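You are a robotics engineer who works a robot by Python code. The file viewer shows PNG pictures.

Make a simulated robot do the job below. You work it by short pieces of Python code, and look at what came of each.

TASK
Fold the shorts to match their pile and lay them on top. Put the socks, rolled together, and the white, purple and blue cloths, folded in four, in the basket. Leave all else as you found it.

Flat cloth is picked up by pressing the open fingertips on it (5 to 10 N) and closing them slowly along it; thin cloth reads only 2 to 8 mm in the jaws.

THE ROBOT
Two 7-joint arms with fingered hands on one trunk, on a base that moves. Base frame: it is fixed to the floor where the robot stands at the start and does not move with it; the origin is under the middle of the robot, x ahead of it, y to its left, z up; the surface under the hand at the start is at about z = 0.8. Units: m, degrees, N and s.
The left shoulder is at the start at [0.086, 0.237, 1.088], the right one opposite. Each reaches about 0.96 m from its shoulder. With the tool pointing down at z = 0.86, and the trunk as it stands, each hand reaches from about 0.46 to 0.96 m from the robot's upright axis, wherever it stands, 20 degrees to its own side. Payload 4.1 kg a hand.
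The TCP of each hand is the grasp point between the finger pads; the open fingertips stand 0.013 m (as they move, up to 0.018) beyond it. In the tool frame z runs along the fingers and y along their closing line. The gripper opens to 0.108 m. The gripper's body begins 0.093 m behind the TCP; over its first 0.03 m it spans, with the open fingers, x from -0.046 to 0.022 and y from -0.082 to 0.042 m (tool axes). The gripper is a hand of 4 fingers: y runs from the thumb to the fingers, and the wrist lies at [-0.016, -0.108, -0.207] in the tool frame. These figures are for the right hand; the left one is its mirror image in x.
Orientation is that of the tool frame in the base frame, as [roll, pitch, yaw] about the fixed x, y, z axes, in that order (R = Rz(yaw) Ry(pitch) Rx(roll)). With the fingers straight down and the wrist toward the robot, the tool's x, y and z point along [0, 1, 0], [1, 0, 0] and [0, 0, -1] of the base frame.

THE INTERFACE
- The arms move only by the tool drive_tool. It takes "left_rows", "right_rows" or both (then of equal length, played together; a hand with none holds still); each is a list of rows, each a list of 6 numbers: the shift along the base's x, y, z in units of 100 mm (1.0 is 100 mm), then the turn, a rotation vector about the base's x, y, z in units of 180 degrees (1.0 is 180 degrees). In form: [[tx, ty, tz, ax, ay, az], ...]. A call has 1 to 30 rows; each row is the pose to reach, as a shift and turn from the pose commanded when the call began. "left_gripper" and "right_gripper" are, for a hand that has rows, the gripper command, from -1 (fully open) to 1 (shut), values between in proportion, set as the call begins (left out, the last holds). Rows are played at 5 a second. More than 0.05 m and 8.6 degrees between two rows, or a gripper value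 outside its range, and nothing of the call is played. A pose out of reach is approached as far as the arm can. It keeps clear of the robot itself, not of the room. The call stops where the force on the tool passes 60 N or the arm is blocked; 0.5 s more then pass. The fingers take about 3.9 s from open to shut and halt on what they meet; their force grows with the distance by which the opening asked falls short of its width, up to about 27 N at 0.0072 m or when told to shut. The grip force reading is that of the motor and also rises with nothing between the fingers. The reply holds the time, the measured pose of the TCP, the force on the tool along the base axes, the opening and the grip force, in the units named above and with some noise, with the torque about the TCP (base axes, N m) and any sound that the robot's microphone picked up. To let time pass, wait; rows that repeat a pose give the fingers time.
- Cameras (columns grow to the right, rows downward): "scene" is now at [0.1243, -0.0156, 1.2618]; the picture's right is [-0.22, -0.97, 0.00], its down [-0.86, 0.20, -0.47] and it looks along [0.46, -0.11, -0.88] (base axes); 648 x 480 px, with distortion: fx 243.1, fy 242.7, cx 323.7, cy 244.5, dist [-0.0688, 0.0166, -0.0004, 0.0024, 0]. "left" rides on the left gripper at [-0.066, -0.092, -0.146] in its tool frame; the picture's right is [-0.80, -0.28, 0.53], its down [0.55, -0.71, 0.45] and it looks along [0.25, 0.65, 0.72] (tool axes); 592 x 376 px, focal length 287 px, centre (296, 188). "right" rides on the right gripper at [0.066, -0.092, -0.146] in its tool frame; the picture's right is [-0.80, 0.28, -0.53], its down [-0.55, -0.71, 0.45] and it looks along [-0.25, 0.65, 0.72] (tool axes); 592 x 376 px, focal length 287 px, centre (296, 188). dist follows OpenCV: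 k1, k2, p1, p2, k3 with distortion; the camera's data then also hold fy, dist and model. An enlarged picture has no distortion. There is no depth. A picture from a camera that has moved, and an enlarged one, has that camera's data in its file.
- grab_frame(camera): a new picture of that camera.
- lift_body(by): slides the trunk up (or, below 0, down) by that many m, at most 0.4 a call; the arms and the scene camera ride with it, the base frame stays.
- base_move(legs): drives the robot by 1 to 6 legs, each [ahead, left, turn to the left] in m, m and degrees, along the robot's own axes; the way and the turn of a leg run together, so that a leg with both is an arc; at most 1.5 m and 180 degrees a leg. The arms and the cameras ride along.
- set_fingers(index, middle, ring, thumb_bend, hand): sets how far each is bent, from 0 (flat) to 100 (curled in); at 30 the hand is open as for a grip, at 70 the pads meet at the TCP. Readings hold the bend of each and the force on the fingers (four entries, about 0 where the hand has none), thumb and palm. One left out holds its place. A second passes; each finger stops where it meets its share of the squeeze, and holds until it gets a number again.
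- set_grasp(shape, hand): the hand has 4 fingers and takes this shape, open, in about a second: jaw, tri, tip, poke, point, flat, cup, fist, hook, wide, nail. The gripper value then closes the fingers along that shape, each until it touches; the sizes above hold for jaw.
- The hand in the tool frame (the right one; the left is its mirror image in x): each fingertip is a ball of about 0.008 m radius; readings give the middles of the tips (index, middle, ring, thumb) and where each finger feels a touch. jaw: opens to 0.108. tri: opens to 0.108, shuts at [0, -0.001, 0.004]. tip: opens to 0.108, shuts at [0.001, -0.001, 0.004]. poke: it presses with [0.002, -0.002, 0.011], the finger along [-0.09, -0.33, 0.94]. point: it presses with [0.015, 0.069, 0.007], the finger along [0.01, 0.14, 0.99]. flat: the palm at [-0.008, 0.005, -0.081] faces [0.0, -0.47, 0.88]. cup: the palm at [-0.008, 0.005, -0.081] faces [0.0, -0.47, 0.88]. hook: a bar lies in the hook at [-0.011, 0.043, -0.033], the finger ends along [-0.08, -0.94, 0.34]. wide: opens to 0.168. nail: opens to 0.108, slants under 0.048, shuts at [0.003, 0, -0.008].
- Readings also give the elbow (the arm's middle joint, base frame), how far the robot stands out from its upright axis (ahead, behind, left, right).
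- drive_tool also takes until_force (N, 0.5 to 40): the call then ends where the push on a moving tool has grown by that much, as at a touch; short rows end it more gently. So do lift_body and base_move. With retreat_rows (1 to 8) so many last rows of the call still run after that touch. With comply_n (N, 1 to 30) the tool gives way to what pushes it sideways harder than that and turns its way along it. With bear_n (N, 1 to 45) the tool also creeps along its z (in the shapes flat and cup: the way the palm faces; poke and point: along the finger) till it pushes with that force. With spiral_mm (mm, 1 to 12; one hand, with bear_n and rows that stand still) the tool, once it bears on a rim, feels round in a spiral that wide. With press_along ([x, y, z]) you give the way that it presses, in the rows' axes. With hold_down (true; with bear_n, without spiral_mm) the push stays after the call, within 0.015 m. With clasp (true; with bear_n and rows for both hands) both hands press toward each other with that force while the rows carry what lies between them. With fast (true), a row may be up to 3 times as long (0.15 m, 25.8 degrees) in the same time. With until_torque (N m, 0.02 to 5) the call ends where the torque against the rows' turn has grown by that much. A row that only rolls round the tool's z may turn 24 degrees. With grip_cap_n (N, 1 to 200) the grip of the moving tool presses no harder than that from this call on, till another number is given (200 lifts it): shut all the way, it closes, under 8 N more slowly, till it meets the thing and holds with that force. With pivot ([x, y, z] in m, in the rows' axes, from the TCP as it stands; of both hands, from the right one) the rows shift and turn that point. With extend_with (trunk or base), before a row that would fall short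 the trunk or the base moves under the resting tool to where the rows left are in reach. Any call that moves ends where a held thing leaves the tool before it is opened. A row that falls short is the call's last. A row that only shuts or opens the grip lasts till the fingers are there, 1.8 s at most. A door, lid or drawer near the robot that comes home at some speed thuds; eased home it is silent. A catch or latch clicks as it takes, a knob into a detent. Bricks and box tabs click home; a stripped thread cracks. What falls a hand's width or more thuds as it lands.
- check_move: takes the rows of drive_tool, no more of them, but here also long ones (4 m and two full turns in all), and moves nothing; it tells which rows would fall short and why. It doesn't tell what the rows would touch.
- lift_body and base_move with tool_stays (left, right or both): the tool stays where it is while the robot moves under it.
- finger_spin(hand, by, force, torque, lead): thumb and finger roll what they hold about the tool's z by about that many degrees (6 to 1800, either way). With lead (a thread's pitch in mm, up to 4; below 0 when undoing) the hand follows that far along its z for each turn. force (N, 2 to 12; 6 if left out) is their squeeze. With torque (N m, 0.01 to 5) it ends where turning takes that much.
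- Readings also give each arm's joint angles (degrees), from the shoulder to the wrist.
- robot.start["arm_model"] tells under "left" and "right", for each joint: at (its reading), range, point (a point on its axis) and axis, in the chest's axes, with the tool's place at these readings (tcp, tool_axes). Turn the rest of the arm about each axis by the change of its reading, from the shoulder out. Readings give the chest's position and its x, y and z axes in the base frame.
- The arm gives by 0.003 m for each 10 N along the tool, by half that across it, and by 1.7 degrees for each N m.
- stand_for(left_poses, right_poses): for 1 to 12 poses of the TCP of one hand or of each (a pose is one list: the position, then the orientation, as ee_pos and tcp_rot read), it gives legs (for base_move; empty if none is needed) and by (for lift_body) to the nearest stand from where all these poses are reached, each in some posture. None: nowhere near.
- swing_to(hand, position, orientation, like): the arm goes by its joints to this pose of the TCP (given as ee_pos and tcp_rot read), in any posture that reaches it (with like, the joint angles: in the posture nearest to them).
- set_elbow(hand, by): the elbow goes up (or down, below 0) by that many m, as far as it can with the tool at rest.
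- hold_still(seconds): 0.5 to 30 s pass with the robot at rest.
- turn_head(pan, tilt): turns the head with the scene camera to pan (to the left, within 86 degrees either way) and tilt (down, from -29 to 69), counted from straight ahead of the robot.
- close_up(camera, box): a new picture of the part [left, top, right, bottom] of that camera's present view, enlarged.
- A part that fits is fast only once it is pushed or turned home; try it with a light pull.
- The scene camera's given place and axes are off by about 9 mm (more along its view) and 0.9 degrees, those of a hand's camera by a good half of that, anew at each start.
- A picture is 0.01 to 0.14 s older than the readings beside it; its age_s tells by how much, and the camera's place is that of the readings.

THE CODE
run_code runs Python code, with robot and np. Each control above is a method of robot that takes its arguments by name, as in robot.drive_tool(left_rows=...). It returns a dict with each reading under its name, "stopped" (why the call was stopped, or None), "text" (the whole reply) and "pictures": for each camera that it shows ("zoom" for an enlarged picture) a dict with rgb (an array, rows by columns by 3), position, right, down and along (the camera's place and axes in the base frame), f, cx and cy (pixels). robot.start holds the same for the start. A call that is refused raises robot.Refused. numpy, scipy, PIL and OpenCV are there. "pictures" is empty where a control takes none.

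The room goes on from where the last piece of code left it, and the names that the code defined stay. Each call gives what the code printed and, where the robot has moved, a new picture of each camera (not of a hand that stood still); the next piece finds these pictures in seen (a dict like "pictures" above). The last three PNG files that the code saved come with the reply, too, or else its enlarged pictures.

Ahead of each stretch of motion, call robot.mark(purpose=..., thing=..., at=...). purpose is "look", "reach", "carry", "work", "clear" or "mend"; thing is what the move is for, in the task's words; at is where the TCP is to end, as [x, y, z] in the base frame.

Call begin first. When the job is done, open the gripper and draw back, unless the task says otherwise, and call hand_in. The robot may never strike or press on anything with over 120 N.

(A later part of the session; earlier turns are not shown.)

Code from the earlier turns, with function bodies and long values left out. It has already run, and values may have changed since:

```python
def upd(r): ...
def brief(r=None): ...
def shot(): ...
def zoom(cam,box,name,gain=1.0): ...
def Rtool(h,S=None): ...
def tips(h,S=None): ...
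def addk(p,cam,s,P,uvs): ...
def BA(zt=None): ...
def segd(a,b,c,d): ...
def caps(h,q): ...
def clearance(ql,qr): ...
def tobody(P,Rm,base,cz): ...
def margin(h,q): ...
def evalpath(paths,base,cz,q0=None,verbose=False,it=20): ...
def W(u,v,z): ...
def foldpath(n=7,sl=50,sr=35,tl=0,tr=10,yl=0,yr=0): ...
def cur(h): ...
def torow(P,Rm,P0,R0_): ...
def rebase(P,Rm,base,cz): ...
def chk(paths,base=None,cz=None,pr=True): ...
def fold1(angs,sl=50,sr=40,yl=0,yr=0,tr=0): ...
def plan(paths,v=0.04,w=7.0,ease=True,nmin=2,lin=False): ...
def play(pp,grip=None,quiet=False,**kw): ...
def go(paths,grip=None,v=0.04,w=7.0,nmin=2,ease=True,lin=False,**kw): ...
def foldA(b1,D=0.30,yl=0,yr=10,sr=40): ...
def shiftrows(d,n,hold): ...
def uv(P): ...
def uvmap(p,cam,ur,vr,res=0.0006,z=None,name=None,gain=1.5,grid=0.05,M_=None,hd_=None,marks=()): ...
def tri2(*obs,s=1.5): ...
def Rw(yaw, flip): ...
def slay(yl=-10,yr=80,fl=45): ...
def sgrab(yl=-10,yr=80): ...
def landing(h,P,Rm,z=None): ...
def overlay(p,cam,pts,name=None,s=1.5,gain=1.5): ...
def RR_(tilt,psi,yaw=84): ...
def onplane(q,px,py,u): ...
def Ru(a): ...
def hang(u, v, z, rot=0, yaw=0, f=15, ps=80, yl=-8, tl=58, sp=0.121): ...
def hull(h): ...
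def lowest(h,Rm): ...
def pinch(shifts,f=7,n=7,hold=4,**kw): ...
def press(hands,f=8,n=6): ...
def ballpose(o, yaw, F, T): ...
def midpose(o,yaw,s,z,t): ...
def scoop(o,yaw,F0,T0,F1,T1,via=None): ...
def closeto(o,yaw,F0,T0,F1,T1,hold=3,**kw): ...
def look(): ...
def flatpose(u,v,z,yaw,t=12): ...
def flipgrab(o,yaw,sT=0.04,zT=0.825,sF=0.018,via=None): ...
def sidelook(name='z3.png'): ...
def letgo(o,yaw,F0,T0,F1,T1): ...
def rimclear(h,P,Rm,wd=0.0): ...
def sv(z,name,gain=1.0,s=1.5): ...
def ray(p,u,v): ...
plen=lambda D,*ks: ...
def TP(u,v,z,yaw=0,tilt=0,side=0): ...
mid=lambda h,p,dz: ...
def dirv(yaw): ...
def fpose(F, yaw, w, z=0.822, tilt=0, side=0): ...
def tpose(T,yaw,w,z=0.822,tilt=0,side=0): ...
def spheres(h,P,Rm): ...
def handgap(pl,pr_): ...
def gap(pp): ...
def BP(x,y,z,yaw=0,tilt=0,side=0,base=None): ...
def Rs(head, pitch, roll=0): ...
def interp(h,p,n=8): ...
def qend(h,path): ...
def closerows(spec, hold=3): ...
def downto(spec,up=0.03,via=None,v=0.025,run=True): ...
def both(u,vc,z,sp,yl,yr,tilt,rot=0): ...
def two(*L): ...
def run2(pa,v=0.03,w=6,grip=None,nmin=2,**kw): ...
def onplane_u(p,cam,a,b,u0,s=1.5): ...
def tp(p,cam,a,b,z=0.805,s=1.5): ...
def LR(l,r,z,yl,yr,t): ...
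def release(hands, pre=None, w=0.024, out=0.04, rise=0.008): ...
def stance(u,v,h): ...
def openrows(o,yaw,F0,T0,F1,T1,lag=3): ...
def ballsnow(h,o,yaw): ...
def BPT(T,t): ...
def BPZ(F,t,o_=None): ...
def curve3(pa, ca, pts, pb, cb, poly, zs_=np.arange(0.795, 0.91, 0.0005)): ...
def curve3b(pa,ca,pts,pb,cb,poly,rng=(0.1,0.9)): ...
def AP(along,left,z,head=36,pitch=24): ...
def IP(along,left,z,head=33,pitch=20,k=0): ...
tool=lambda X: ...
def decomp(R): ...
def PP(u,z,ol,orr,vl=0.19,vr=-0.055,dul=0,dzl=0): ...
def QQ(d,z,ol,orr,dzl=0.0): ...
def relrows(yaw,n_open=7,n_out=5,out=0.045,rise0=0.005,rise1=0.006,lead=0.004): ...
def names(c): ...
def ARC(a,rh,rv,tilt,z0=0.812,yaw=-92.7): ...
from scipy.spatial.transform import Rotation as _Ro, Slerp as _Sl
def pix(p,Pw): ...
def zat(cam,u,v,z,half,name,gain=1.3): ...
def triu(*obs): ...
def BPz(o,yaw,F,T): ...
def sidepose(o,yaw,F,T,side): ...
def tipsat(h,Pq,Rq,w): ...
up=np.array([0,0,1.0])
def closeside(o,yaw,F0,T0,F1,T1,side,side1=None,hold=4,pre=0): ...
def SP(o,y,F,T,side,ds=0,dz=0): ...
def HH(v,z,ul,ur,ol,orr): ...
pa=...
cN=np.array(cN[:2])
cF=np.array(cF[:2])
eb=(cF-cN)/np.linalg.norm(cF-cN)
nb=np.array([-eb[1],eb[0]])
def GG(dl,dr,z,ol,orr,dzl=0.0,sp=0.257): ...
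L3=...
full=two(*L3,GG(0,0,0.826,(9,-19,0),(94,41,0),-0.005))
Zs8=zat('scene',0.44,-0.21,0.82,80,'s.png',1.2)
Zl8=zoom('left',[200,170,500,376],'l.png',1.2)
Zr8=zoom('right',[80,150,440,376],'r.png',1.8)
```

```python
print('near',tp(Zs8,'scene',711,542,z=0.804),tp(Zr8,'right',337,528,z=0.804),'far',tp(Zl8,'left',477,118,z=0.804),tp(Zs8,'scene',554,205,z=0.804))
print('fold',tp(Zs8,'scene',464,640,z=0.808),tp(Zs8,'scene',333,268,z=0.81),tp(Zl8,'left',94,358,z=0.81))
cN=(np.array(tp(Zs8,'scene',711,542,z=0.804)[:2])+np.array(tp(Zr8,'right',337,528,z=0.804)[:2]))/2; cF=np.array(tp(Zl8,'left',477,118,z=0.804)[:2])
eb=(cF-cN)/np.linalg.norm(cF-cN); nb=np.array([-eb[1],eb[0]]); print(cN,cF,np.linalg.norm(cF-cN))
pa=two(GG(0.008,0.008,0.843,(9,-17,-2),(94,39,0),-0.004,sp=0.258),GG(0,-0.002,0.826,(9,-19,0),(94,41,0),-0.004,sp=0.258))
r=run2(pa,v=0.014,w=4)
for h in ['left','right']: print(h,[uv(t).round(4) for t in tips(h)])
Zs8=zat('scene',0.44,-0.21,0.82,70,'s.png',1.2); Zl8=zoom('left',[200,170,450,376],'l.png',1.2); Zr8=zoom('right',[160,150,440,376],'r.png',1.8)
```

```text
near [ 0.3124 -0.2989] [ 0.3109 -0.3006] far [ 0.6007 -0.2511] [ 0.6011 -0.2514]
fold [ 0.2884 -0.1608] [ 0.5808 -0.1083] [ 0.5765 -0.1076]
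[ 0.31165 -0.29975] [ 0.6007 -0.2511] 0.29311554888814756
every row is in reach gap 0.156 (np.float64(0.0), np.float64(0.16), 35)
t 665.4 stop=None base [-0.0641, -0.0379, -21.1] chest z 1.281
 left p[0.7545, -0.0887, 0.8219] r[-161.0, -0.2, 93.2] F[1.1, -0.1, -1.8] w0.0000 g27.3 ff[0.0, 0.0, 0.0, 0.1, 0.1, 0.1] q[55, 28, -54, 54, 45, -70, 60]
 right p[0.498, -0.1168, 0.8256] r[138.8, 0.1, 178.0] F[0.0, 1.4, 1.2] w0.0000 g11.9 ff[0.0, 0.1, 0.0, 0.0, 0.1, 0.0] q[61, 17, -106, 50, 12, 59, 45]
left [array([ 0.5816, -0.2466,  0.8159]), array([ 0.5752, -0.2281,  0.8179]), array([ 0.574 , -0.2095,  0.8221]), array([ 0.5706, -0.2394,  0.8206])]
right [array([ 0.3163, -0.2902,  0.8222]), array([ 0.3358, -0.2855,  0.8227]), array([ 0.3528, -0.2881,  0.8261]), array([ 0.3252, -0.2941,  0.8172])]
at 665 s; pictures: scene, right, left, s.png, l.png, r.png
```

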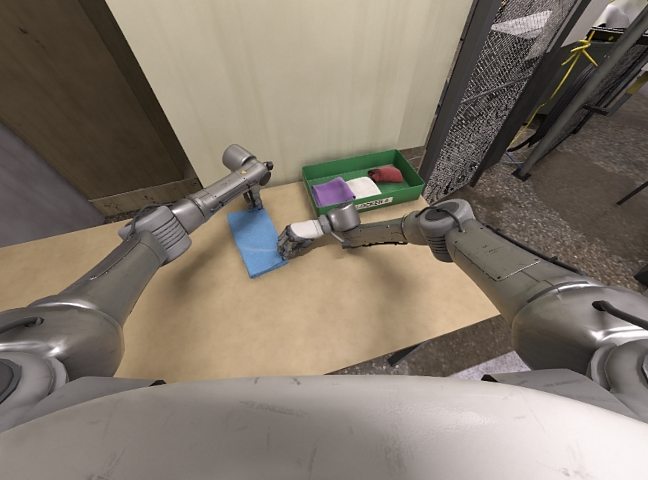

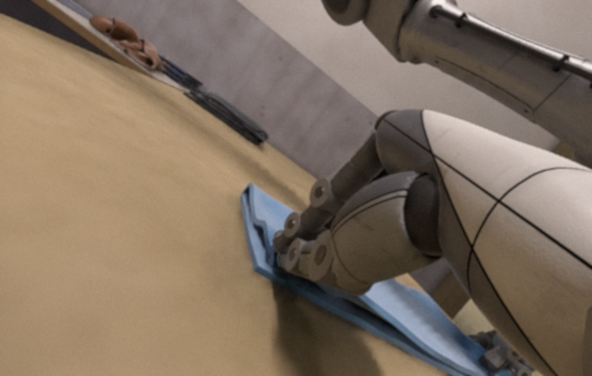

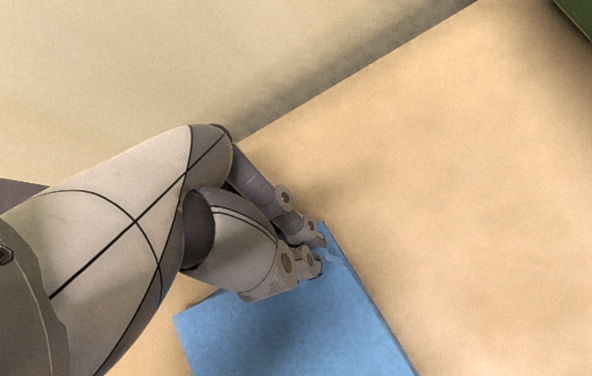

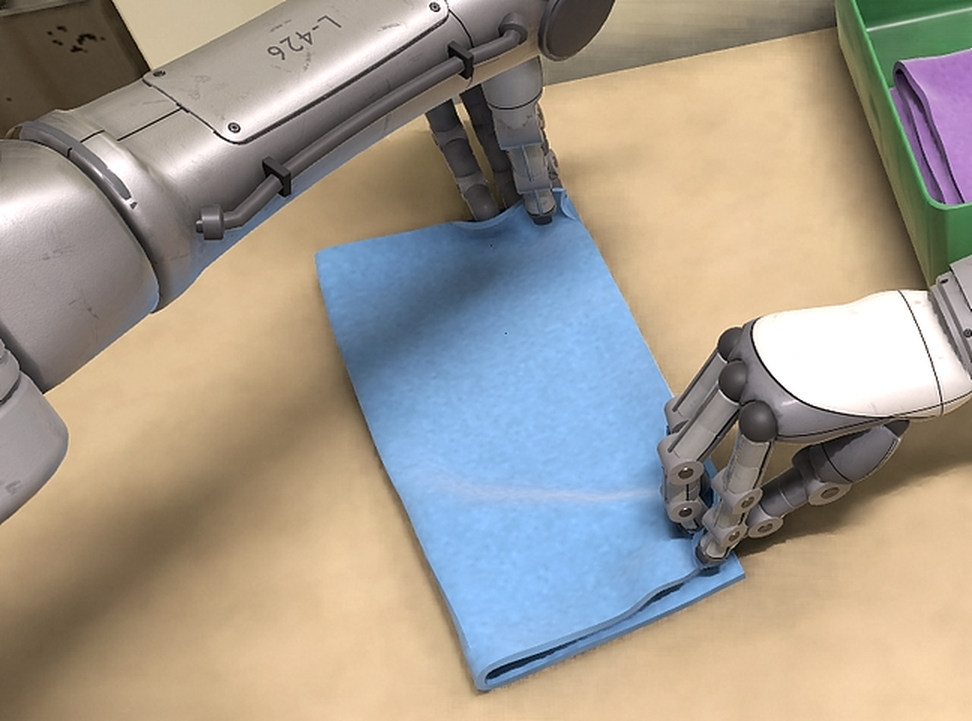

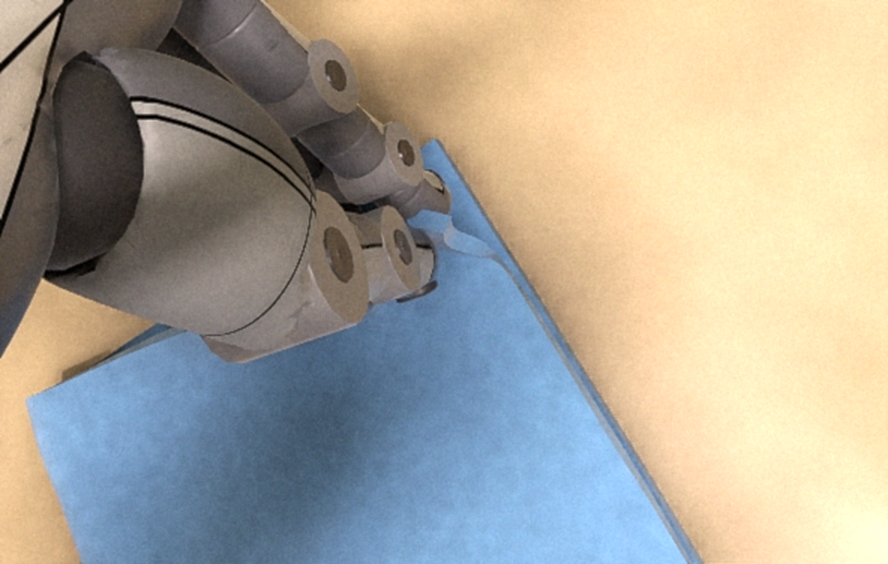

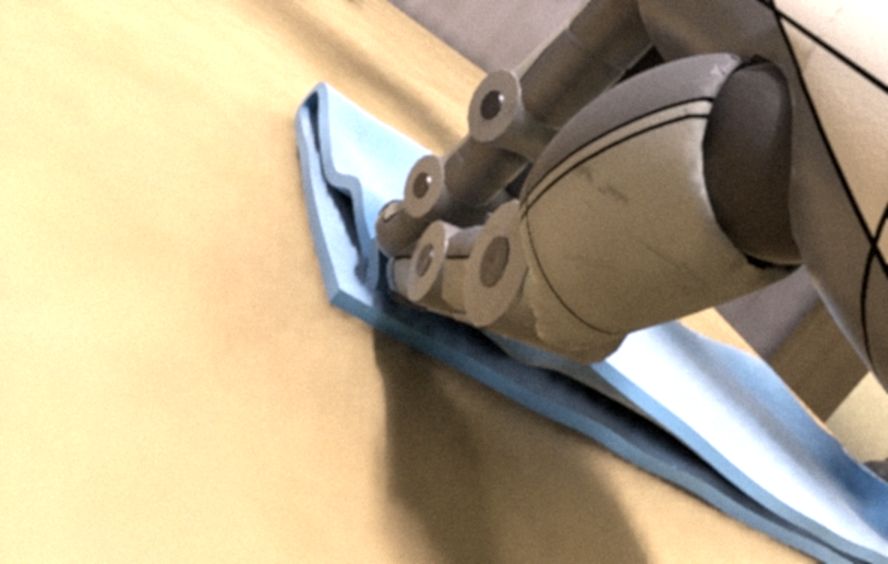

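```python
o6=uv(cur('left')[0])[:2]; print(ballsnow('left',o6,9))
rowsL,w1=openrows(tuple(o6),9,(-0.002,0.8175),(0.0125,0.8225),(-0.029,0.8190),(0.014,0.830),lag=3)
rowsL=[(a[0],a[1]) for a in rowsL]; print(len(rowsL),w1)
Pe,Re=rowsL[-1]
fwd=np.array(W(eb[0],eb[1],0))-np.array(W(0,0,0)); fwd[2]=0
lft=np.array(W(nb[0],nb[1],0))-np.array(W(0,0,0)); lft[2]=0
for fw,zup,lt in [(0.003,0.003,0),(0.006,0.009,0),(0.007,0.018,0.002),(0.006,0.028,0.008),(0.004,0.036,0.018),(0.002,0.041,0.03),(0.001,0.043,0.04),(0,0.044,0.046),(0,0.044,0.048)]:
    rowsL.append((Pe+fwd*fw+up*zup+lft*lt,Re))
rr,dr=relrows(94,out=0.04,n_out=5)
Pr,Rr=cur('right'); rowsR=[(Pr+np.array(a[:3])/10,Rr) for a in rr]
b_=rowsR[-1][0]; Pt,Rtt=TP(0.285,-0.45,0.955,78,30,0); sl=_Sl([0,1],_Ro.from_matrix([Rr,Rtt]))
k=len(rowsL)-len(rowsR); print(k)
for i in range(1,k+1):
    f=i/k; f=f*(1.4-0.4*f*f) if f<1 else 1
    rowsR.append((b_+(Pt-b_)*min(f,1),sl(min(f,1)).as_matrix()))
robot.mark(purpose='clear',thing='blue cloth',at=[float(x) for x in Pt])
t_=chk({'left':rowsL,'right':rowsR},pr=False); print(t_)
if t_.startswith('every'):
    play({'left':rowsL,'right':rowsR},grip={'left':w1,'right':0.026})
    Zs8=zat('scene',0.44,-0.21,0.82,70,'s.png',1.2); Zl8=zoom('left',[140,170,500,376],'l.png',1.2)
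```

```text
((3.9108616260057754e-05, 0.8169), (0.008063768326234634, 0.8206))
8 0.028884682042344297
5
every row is in reach
t 669.9 stop=None base [-0.0642, -0.038, -21.1] chest z 1.279
 left p[0.7601, -0.0402, 0.8724] r[-165.8, 0.2, 93.2] F[0.1, 0.3, -0.1] w0.0306 g0.1 ff[0.1, 0.0, 0.0, 0.1, 0.1, 0.1] q[52, 38, -52, 71, 43, -74, 64]
 right p[0.441, -0.2716, 0.9551] r[149.8, 0.0, 162.2] F[1.0, 2.0, -1.0] w0.0269 g0.0 ff[0.1, 0.0, 0.1, 0.1, 0.0, 0.0] q[68, 54, -101, 97, 5, 31, 56]
at 670 s; pictures: scene, right, left, s.png, l.png
```

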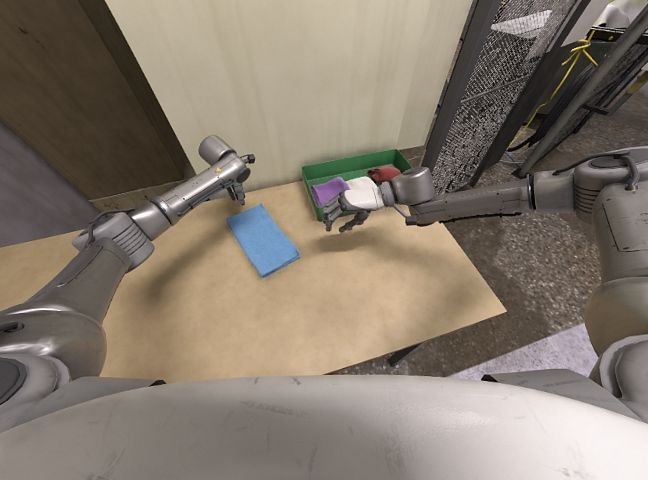

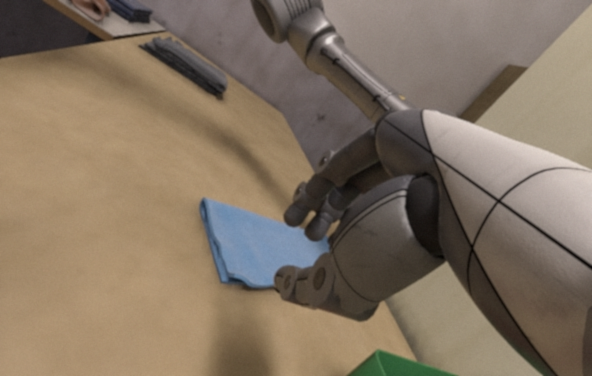

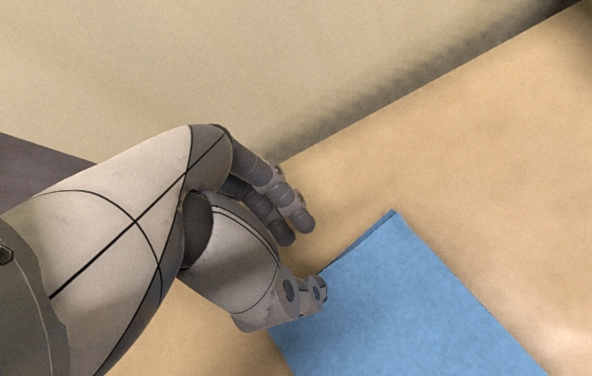

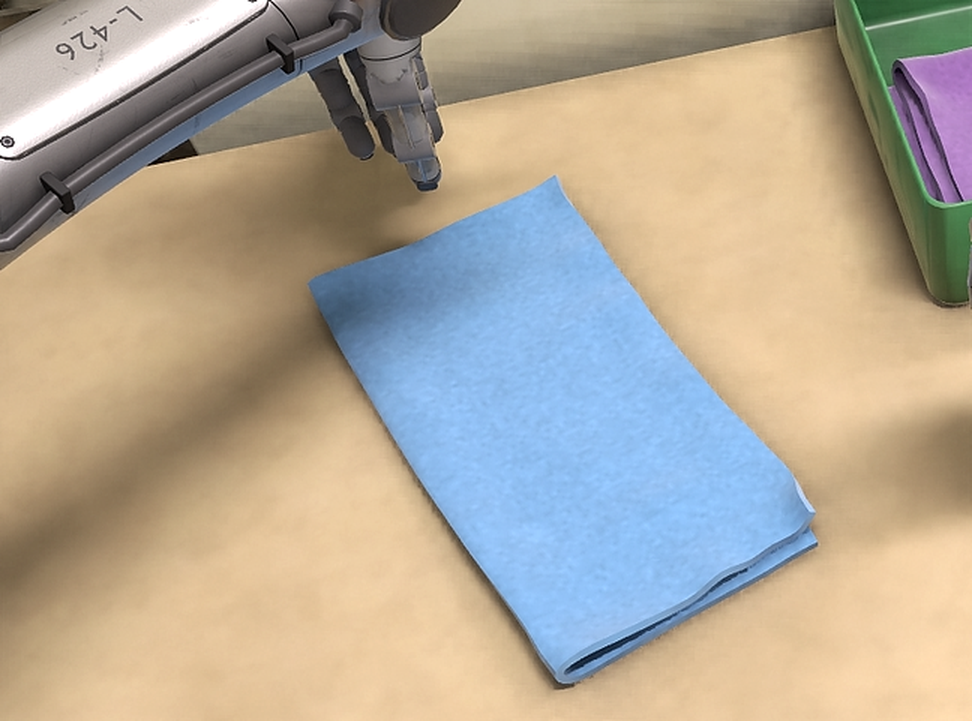

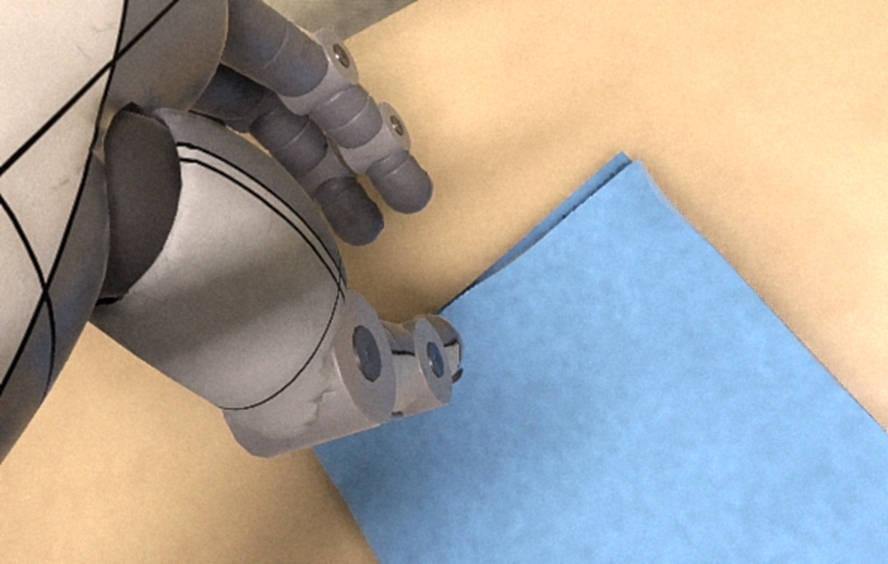

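```python
NR=tp(Zs8,'scene',817,544,z=0.804); NL=tp(Zs8,'scene',557,680,z=0.808); FL=tp(Zs8,'scene',308,283,z=0.81); FR=tp(Zl8,'left',623,152,z=0.804)
print(NR,NL,FL,FR,'top FR',tp(Zl8,'left',640,162,z=0.81),'far mid',tp(Zl8,'left',470,288,z=0.804),tp(Zs8,'scene',430,236,z=0.808),'fold',tp(Zl8,'left',313,447,z=0.81),tp(Zl8,'left',378,560,z=0.81))
mF=(np.array(FL[:2])+np.array(FR[:2]))/2; mN=(np.array(NL[:2])+np.array(NR[:2]))/2
ax=(mF-mN); Ls=np.linalg.norm(ax); ax/=Ls; yS=float(np.degrees(np.arctan2(ax[1],ax[0]))); print(mF,mN,Ls,yS)
spec5=(tuple(mF),yS,(-0.022,0.8080),(0.040,0.8148),(0.0215,0.8086),(0.036,0.8148))
cS=(mF+mN)/2
def ARC2(a,rh,rv,tilt,z0=0.812):
    p=cS+ax*rh*np.cos(np.radians(a)); return TP(p[0],p[1],z0+rv*np.sin(np.radians(a)),yS,tilt,0)
pe=mN+ax*0.024
tst={'left':[ballpose(*spec5[:4])[:2],ballpose(spec5[0],yS,spec5[4],spec5[5])[:2],ARC2(22,0.117,0.112,-20),ARC2(50,0.113,0.11,-10),ARC2(85,0.11,0.108,5),ARC2(120,0.11,0.108,21),ARC2(148,0.118,0.112,34),TP(pe[0],pe[1],0.836,yS,42,0),TP(pe[0]-0.065*ax[0],pe[1]-0.065*ax[1],0.85,yS,42,0)]}
print(chk(tst,pr=False))
print([round(float(handgap(p,cur('right'))),3) for p in tst['left']])
```

```text
[ 0.3159 -0.3388] [ 0.2759 -0.2062] [ 0.5602 -0.1084] [ 0.6011 -0.2479] top FR [ 0.5946 -0.2516] far mid [ 0.5781 -0.1825] [ 0.5779 -0.1761] fold [ 0.546  -0.1111] [ 0.5083 -0.1255]
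[ 0.58065 -0.17815] [ 0.2959 -0.2725] 0.2999741405521482 18.332268324400992
every row is in reach
[0.238, 0.266, 0.245, 0.192, 0.111, 0.052, 0.066, 0.102, 0.122]
at 670 s; pictures: scene
```

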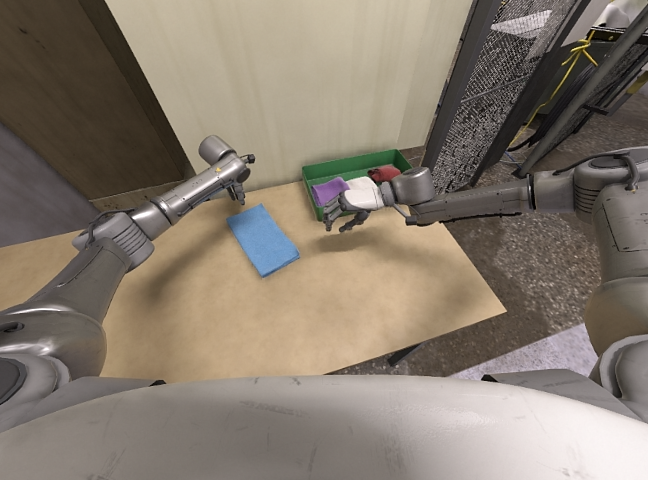

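```python
spec5=((0.579,-0.179),yS,(-0.021,0.8080),(0.041,0.8140),(0.0215,0.8086),(0.036,0.8145))
Pa,Ra,wa=ballpose(*spec5[:4])
pa={'left':[(Pa+up*0.04+fwd*0.003,Ra),(Pa+up*0.018,Ra),(Pa,Ra)],
    'right':[TP(0.25,-0.52,0.99,68,29,0),TP(0.215,-0.57,1.015,59,28,0),TP(0.205,-0.58,1.02,56,28,0)]}
robot.mark(purpose='reach',thing='blue cloth',at=[float(x) for x in Pa])
r=run2(pa,v=0.024,w=6,grip={'left':wa})
print(ballsnow('left',spec5[0],yS))
Zl8=zoom('left',[200,150,480,376],'l0.png',1.2)
robot.mark(purpose='work',thing='blue cloth',at=[float(x) for x in TP(pe[0],pe[1],0.836)[0]])
play(closerows({'left':spec5},hold=4),grip={'left':0})
tt=[uv(t).round(4) for t in tips('left')]; print(ballsnow('left',spec5[0],yS),np.linalg.norm(tt[0]-tt[3]),np.linalg.norm(tt[1]-tt[3]))
Zl9=zoom('left',[200,150,480,376],'l.png',1.2); Zr9=zat('right',0.55,-0.19,0.82,70,'r.png',1.8)
```

```text
every row is in reach gap 0.262 (np.float64(0.0), np.float64(0.261), 30)
t 672.2 stop=None base [-0.0641, -0.0379, -21.1] chest z 1.280
 left p[0.7509, -0.0332, 0.8167] r[-174.4, -0.2, 102.5] F[-0.5, 1.2, 3.5] w0.0459 g0.0 ff[3.1, 0.0, 0.0, 0.1, 0.0, 0.1] q[46, 36, -55, 71, 27, -71, 80]
 right p[0.3475, -0.3932, 1.0208] r[152.2, 0.0, 140.0] F[-0.1, 0.1, 0.8] w0.0269 g0.0 ff[0.0, 0.0, 0.1, 0.0, 0.0, 0.0] q[57, 83, -90, 122, 8, 15, 56]
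((-0.019730484064745955, 0.8096), (0.04171734595844104, 0.8168))
t 675.1 stop=None base [-0.0642, -0.038, -21.1] chest z 1.280
 left p[0.7341, -0.0373, 0.8153] r[-157.9, 0.0, 102.6] F[0.6, 1.4, 5.2] w0.0000 g26.4 ff[1.9, 0.0, 0.0, 0.1, 0.2, 0.1] q[50, 33, -51, 62, 46, -76, 68]
 right p[0.347, -0.3931, 1.0203] r[152.2, 0.0, 140.1] F[-0.5, 0.1, 1.6] w0.0269 g0.0 ff[0.0, 0.0, 0.0, 0.0, 0.1, 0.1] q[57, 83, -90, 122, 8, 15, 56]
((0.024950784044996187, 0.8083), (0.041014618717979595, 0.8154)) 0.018487833837418546 0.02135649784023587
at 675 s; pictures: scene, right, left, l0.png, l.png, r.png
```

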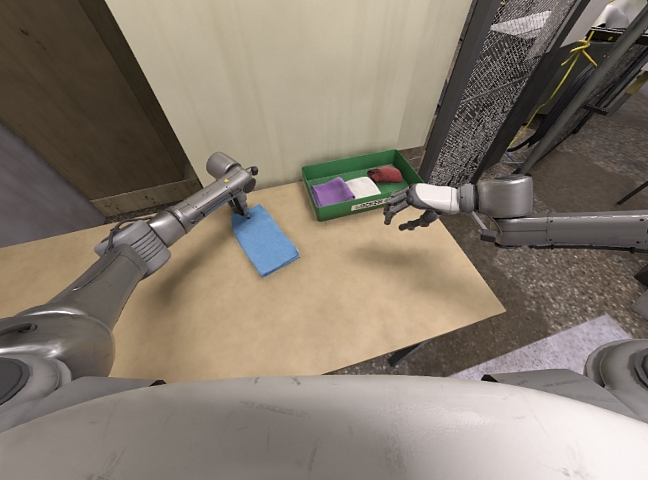

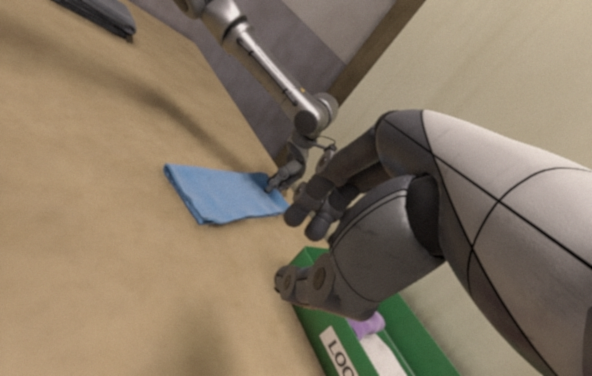

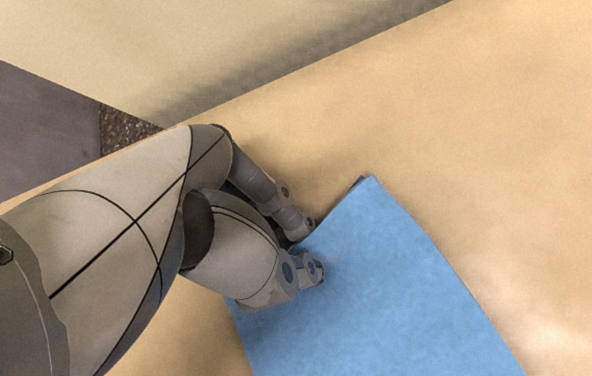

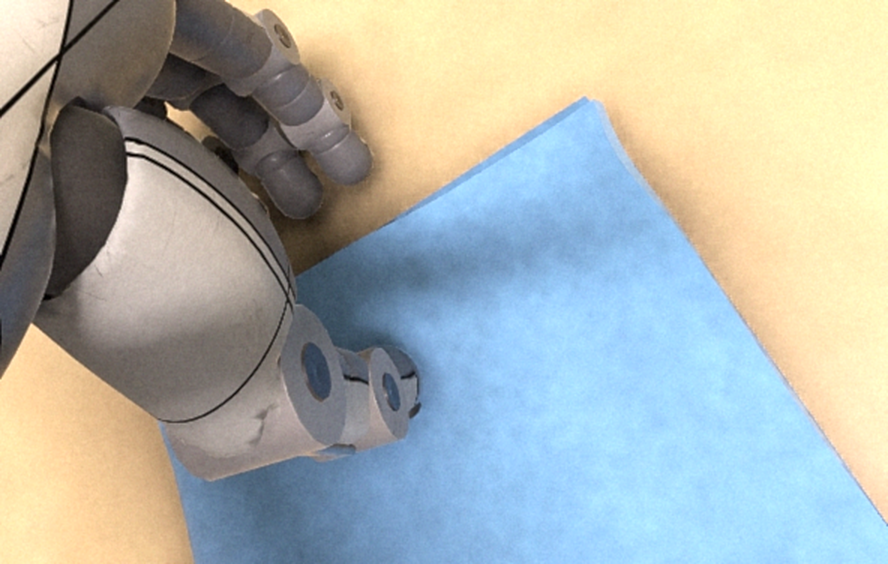

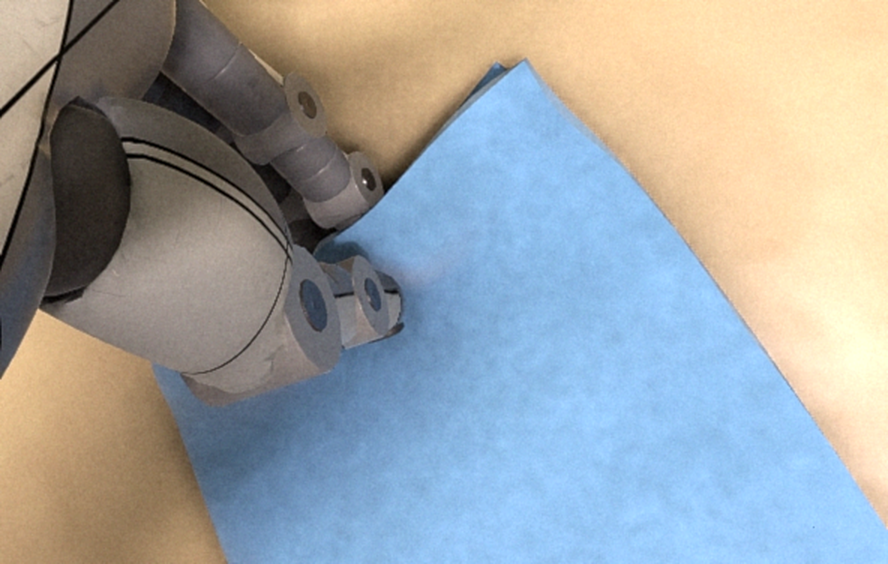

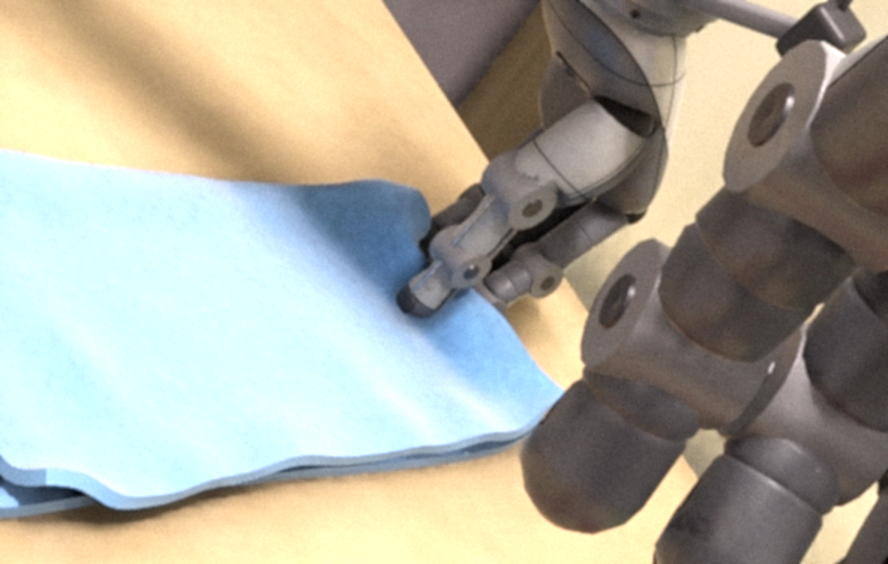

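```python
pa={'left':[ARC2(22,0.117,0.112,-19),ARC2(50,0.113,0.110,-10),ARC2(85,0.11,0.108,5)]}
r=run2(pa,v=0.018,w=5)
Zs8=zat('scene',0.38,-0.24,0.85,60,'s.png',1.2); Zr9=zat('right',0.40,-0.24,0.86,80,'r.png',1.8); Zl9=zoom('left',[200,140,520,376],'l.png',1.2)
```

```text
every row is in reach gap 0.255 (np.float64(0.0), 9, 24)
t 678.5 stop=None base [-0.0642, -0.038, -21.1] chest z 1.280
 left p[0.6267, -0.0601, 0.9163] r[175.2, 0.2, 102.4] F[1.3, 1.1, -0.8] w0.0000 g26.9 ff[0.0, 0.0, 0.0, 0.1, 0.0, 0.1] q[41, 42, -58, 109, 15, -98, 96]
 right p[0.3476, -0.3931, 1.02] r[152.3, 0.0, 140.1] F[-0.8, 1.3, 1.4] w0.0269 g0.0 ff[0.0, 0.0, 0.0, 0.0, 0.0, 0.0] q[57, 83, -90, 122, 8, 15, 56]
at 679 s; pictures: scene, left, s.png, r.png, l.png
```

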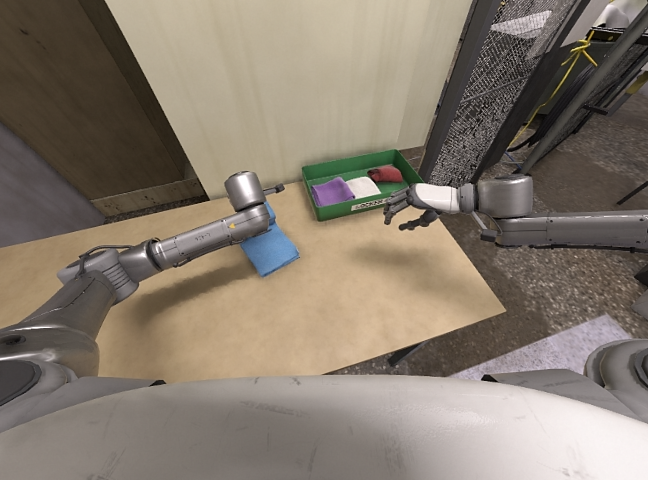

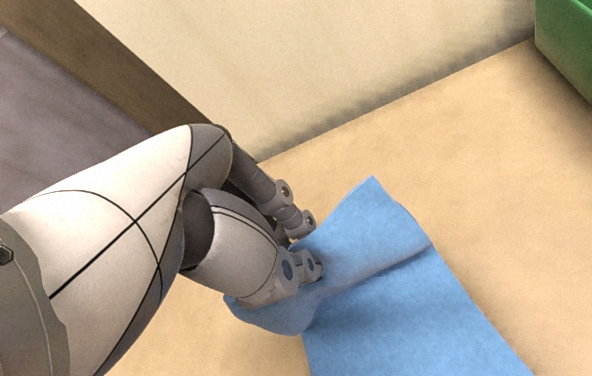

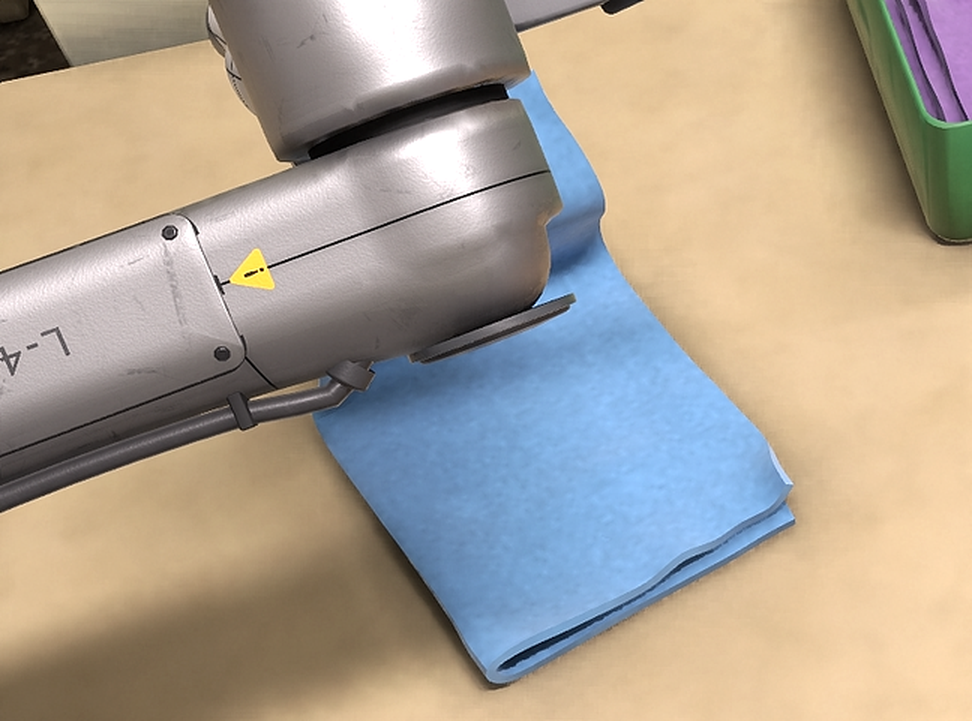

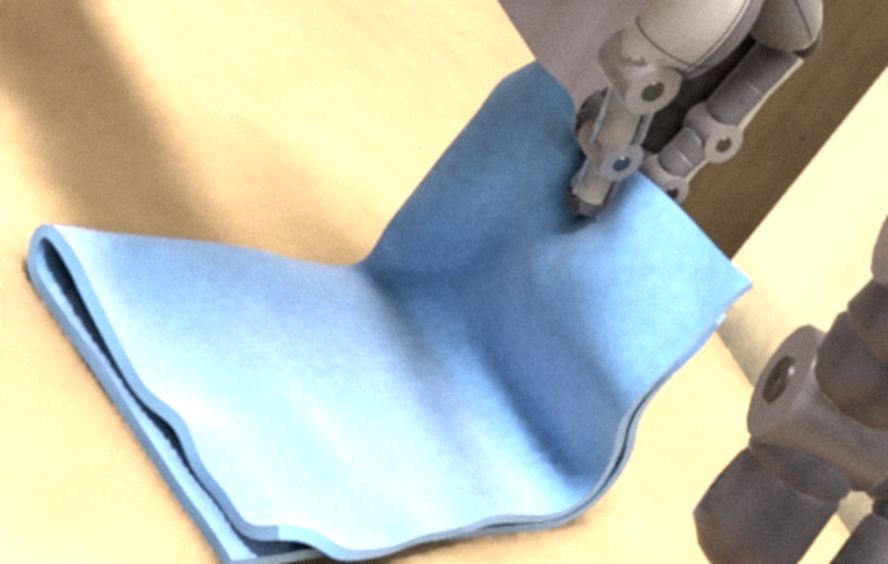

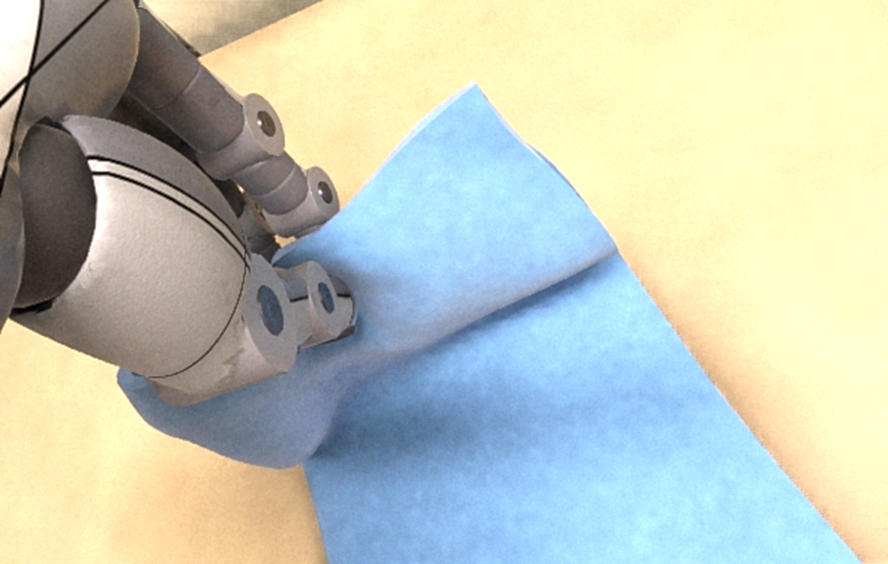

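```python
NR=tp(Zs8,'scene',795,520,z=0.804); NL=tp(Zs8,'scene',488,677,z=0.808); mN=(np.array(NL[:2])+np.array(NR[:2]))/2; print(NR,NL,mN)
pe=mN+ax*0.032
def AT(d,z,tilt): p=mN+ax*d; return TP(p[0],p[1],z,yS,tilt,0)
pa={'left':[AT(0.10,0.905,21),AT(0.054,0.873,35),AT(0.032,0.838,43)]}
r=run2(pa,v=0.018,w=5)
Zs8=zat('scene',0.37,-0.25,0.83,45,'s.png',1.2); Zr9=zat('right',0.37,-0.25,0.83,70,'r.png',1.8); Zl9=zoom('left',[180,140,520,376],'l.png',1.2)
```

```text
[ 0.3171 -0.3384] [ 0.2784 -0.2051] [ 0.29775 -0.27175]
every row is in reach gap 0.183 (np.float64(0.0), 9, 11)
t 681.4 stop=None base [-0.0641, -0.038, -21.1] chest z 1.280
 left p[0.5023, -0.0882, 0.838] r[137.0, 0.2, 102.8] F[2.3, 2.6, 1.8] w0.0000 g26.4 ff[0.0, 0.1, 0.1, 0.0, 0.1, 0.0] q[24, 25, -77, 96, -45, -108, 108]
 right p[0.3474, -0.3934, 1.0199] r[152.2, 0.0, 140.1] F[-0.9, 0.6, 0.2] w0.0269 g0.1 ff[0.1, 0.0, 0.0, 0.1, 0.0, 0.1] q[57, 83, -91, 122, 8, 15, 56]
at 681 s; pictures: scene, left, s.png, r.png, l.png
```

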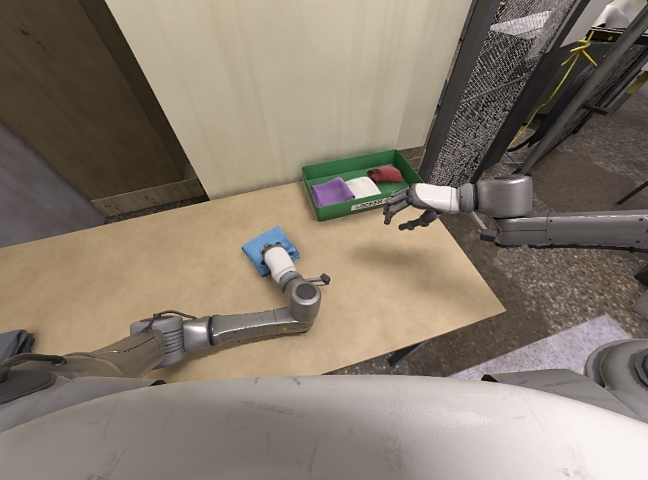

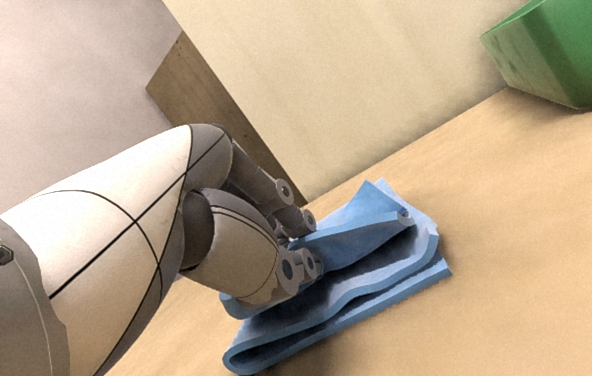

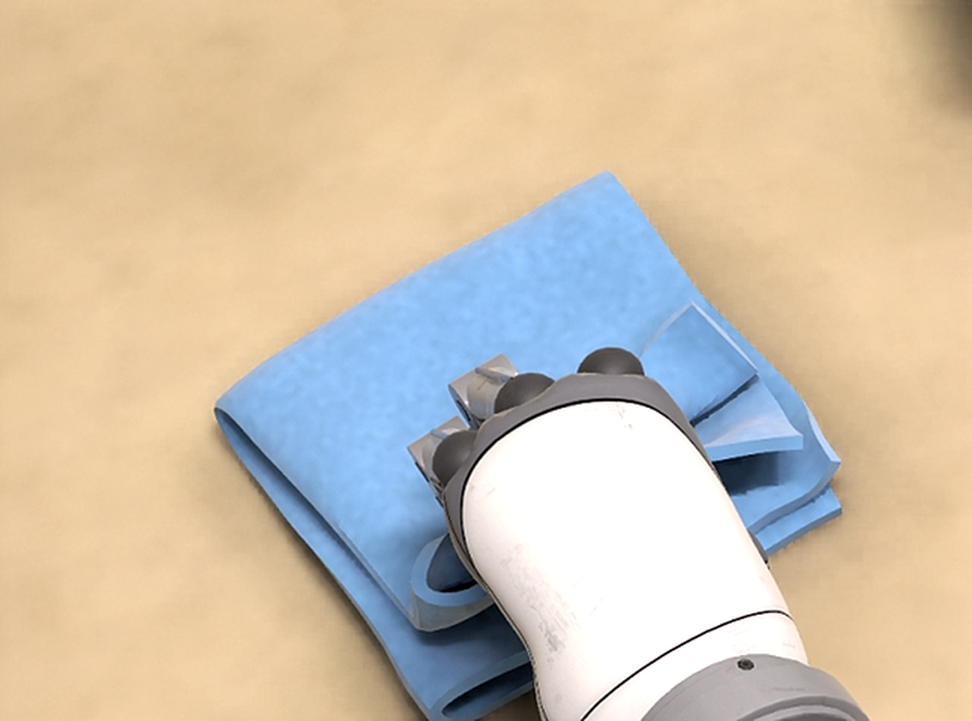

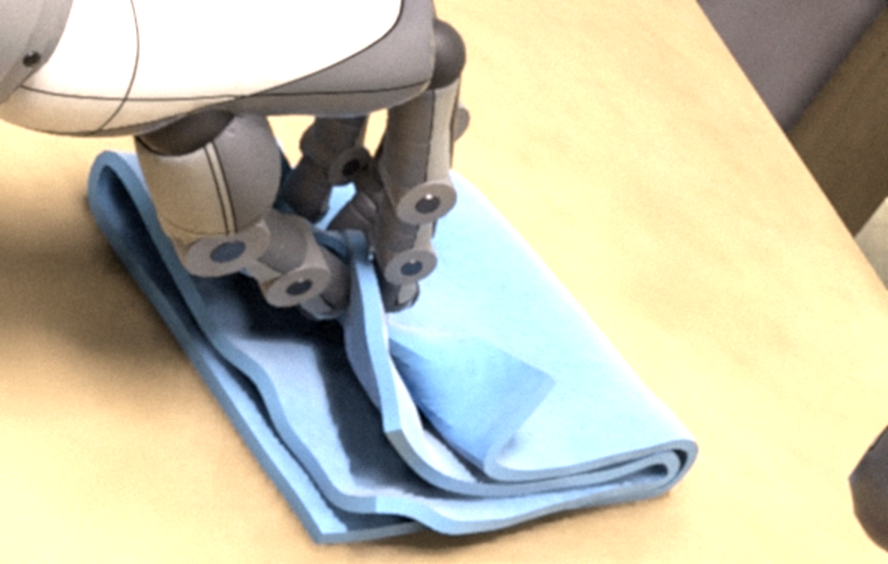

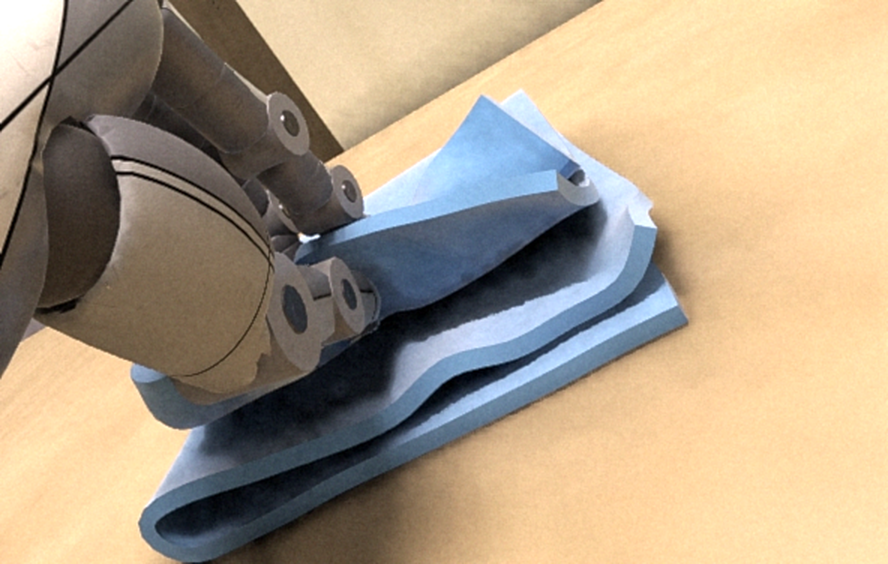

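```python
rl,dl=relrows(yS,out=0.055,rise0=0.003,rise1=0.006,n_out=6,lead=0.008)
b_=np.array(rl[-1][:3])/10
for (oo,zup) in [(0.006,0.008),(0.009,0.022),(0.008,0.038),(0.005,0.048)]:
    rl.append(list((b_-dl*oo+np.array([0,0,zup]))*10)+[0,0,0])
rl=[[float(x) for x in a] for a in rl]
t_=robot.check_move(left_rows=rl)['text']; print(t_[:300])
if t_.startswith('every'):
    robot.mark(purpose='clear',thing='blue cloth',at=[float(x) for x in cur('left')[0]+np.array(rl[-1][:3])/10])
    r=robot.drive_tool(left_rows=rl,left_gripper=0.52); upd(r); brief(r)
    Zs8=zat('scene',0.37,-0.25,0.83,45,'s.png',1.2); Zr9=zat('right',0.37,-0.25,0.83,70,'r.png',1.8); Zl9=zoom('left',[200,150,500,376],'l.png',1.2)
```

```text
every row is in reach
left fingertips at the last pose, as now bent (base frame): [[0.454, -0.109, 0.896], [0.449, -0.087, 0.896], [0.439, -0.073, 0.895], [0.44, -0.103, 0.887]]
t 685.9 stop=None base [-0.0641, -0.038, -21.1] chest z 1.280
 left p[0.4434, -0.1013, 0.8954] r[137.0, 0.2, 102.8] F[2.8, 2.0, 0.3] w0.0275 g0.1 ff[0.0, 0.0, 0.0, 0.1, 0.0, 0.0] q[7, 13, -59, 104, -68, -97, 85]
 right p[0.3475, -0.3934, 1.0199] r[152.2, 0.0, 140.1] F[-1.1, 0.4, 0.4] w0.0269 g0.0 ff[0.0, 0.1, 0.0, 0.0, 0.0, 0.0] q[57, 83, -91, 122, 8, 15, 56]
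at 686 s; pictures: scene, left, s.png, r.png, l.png
```

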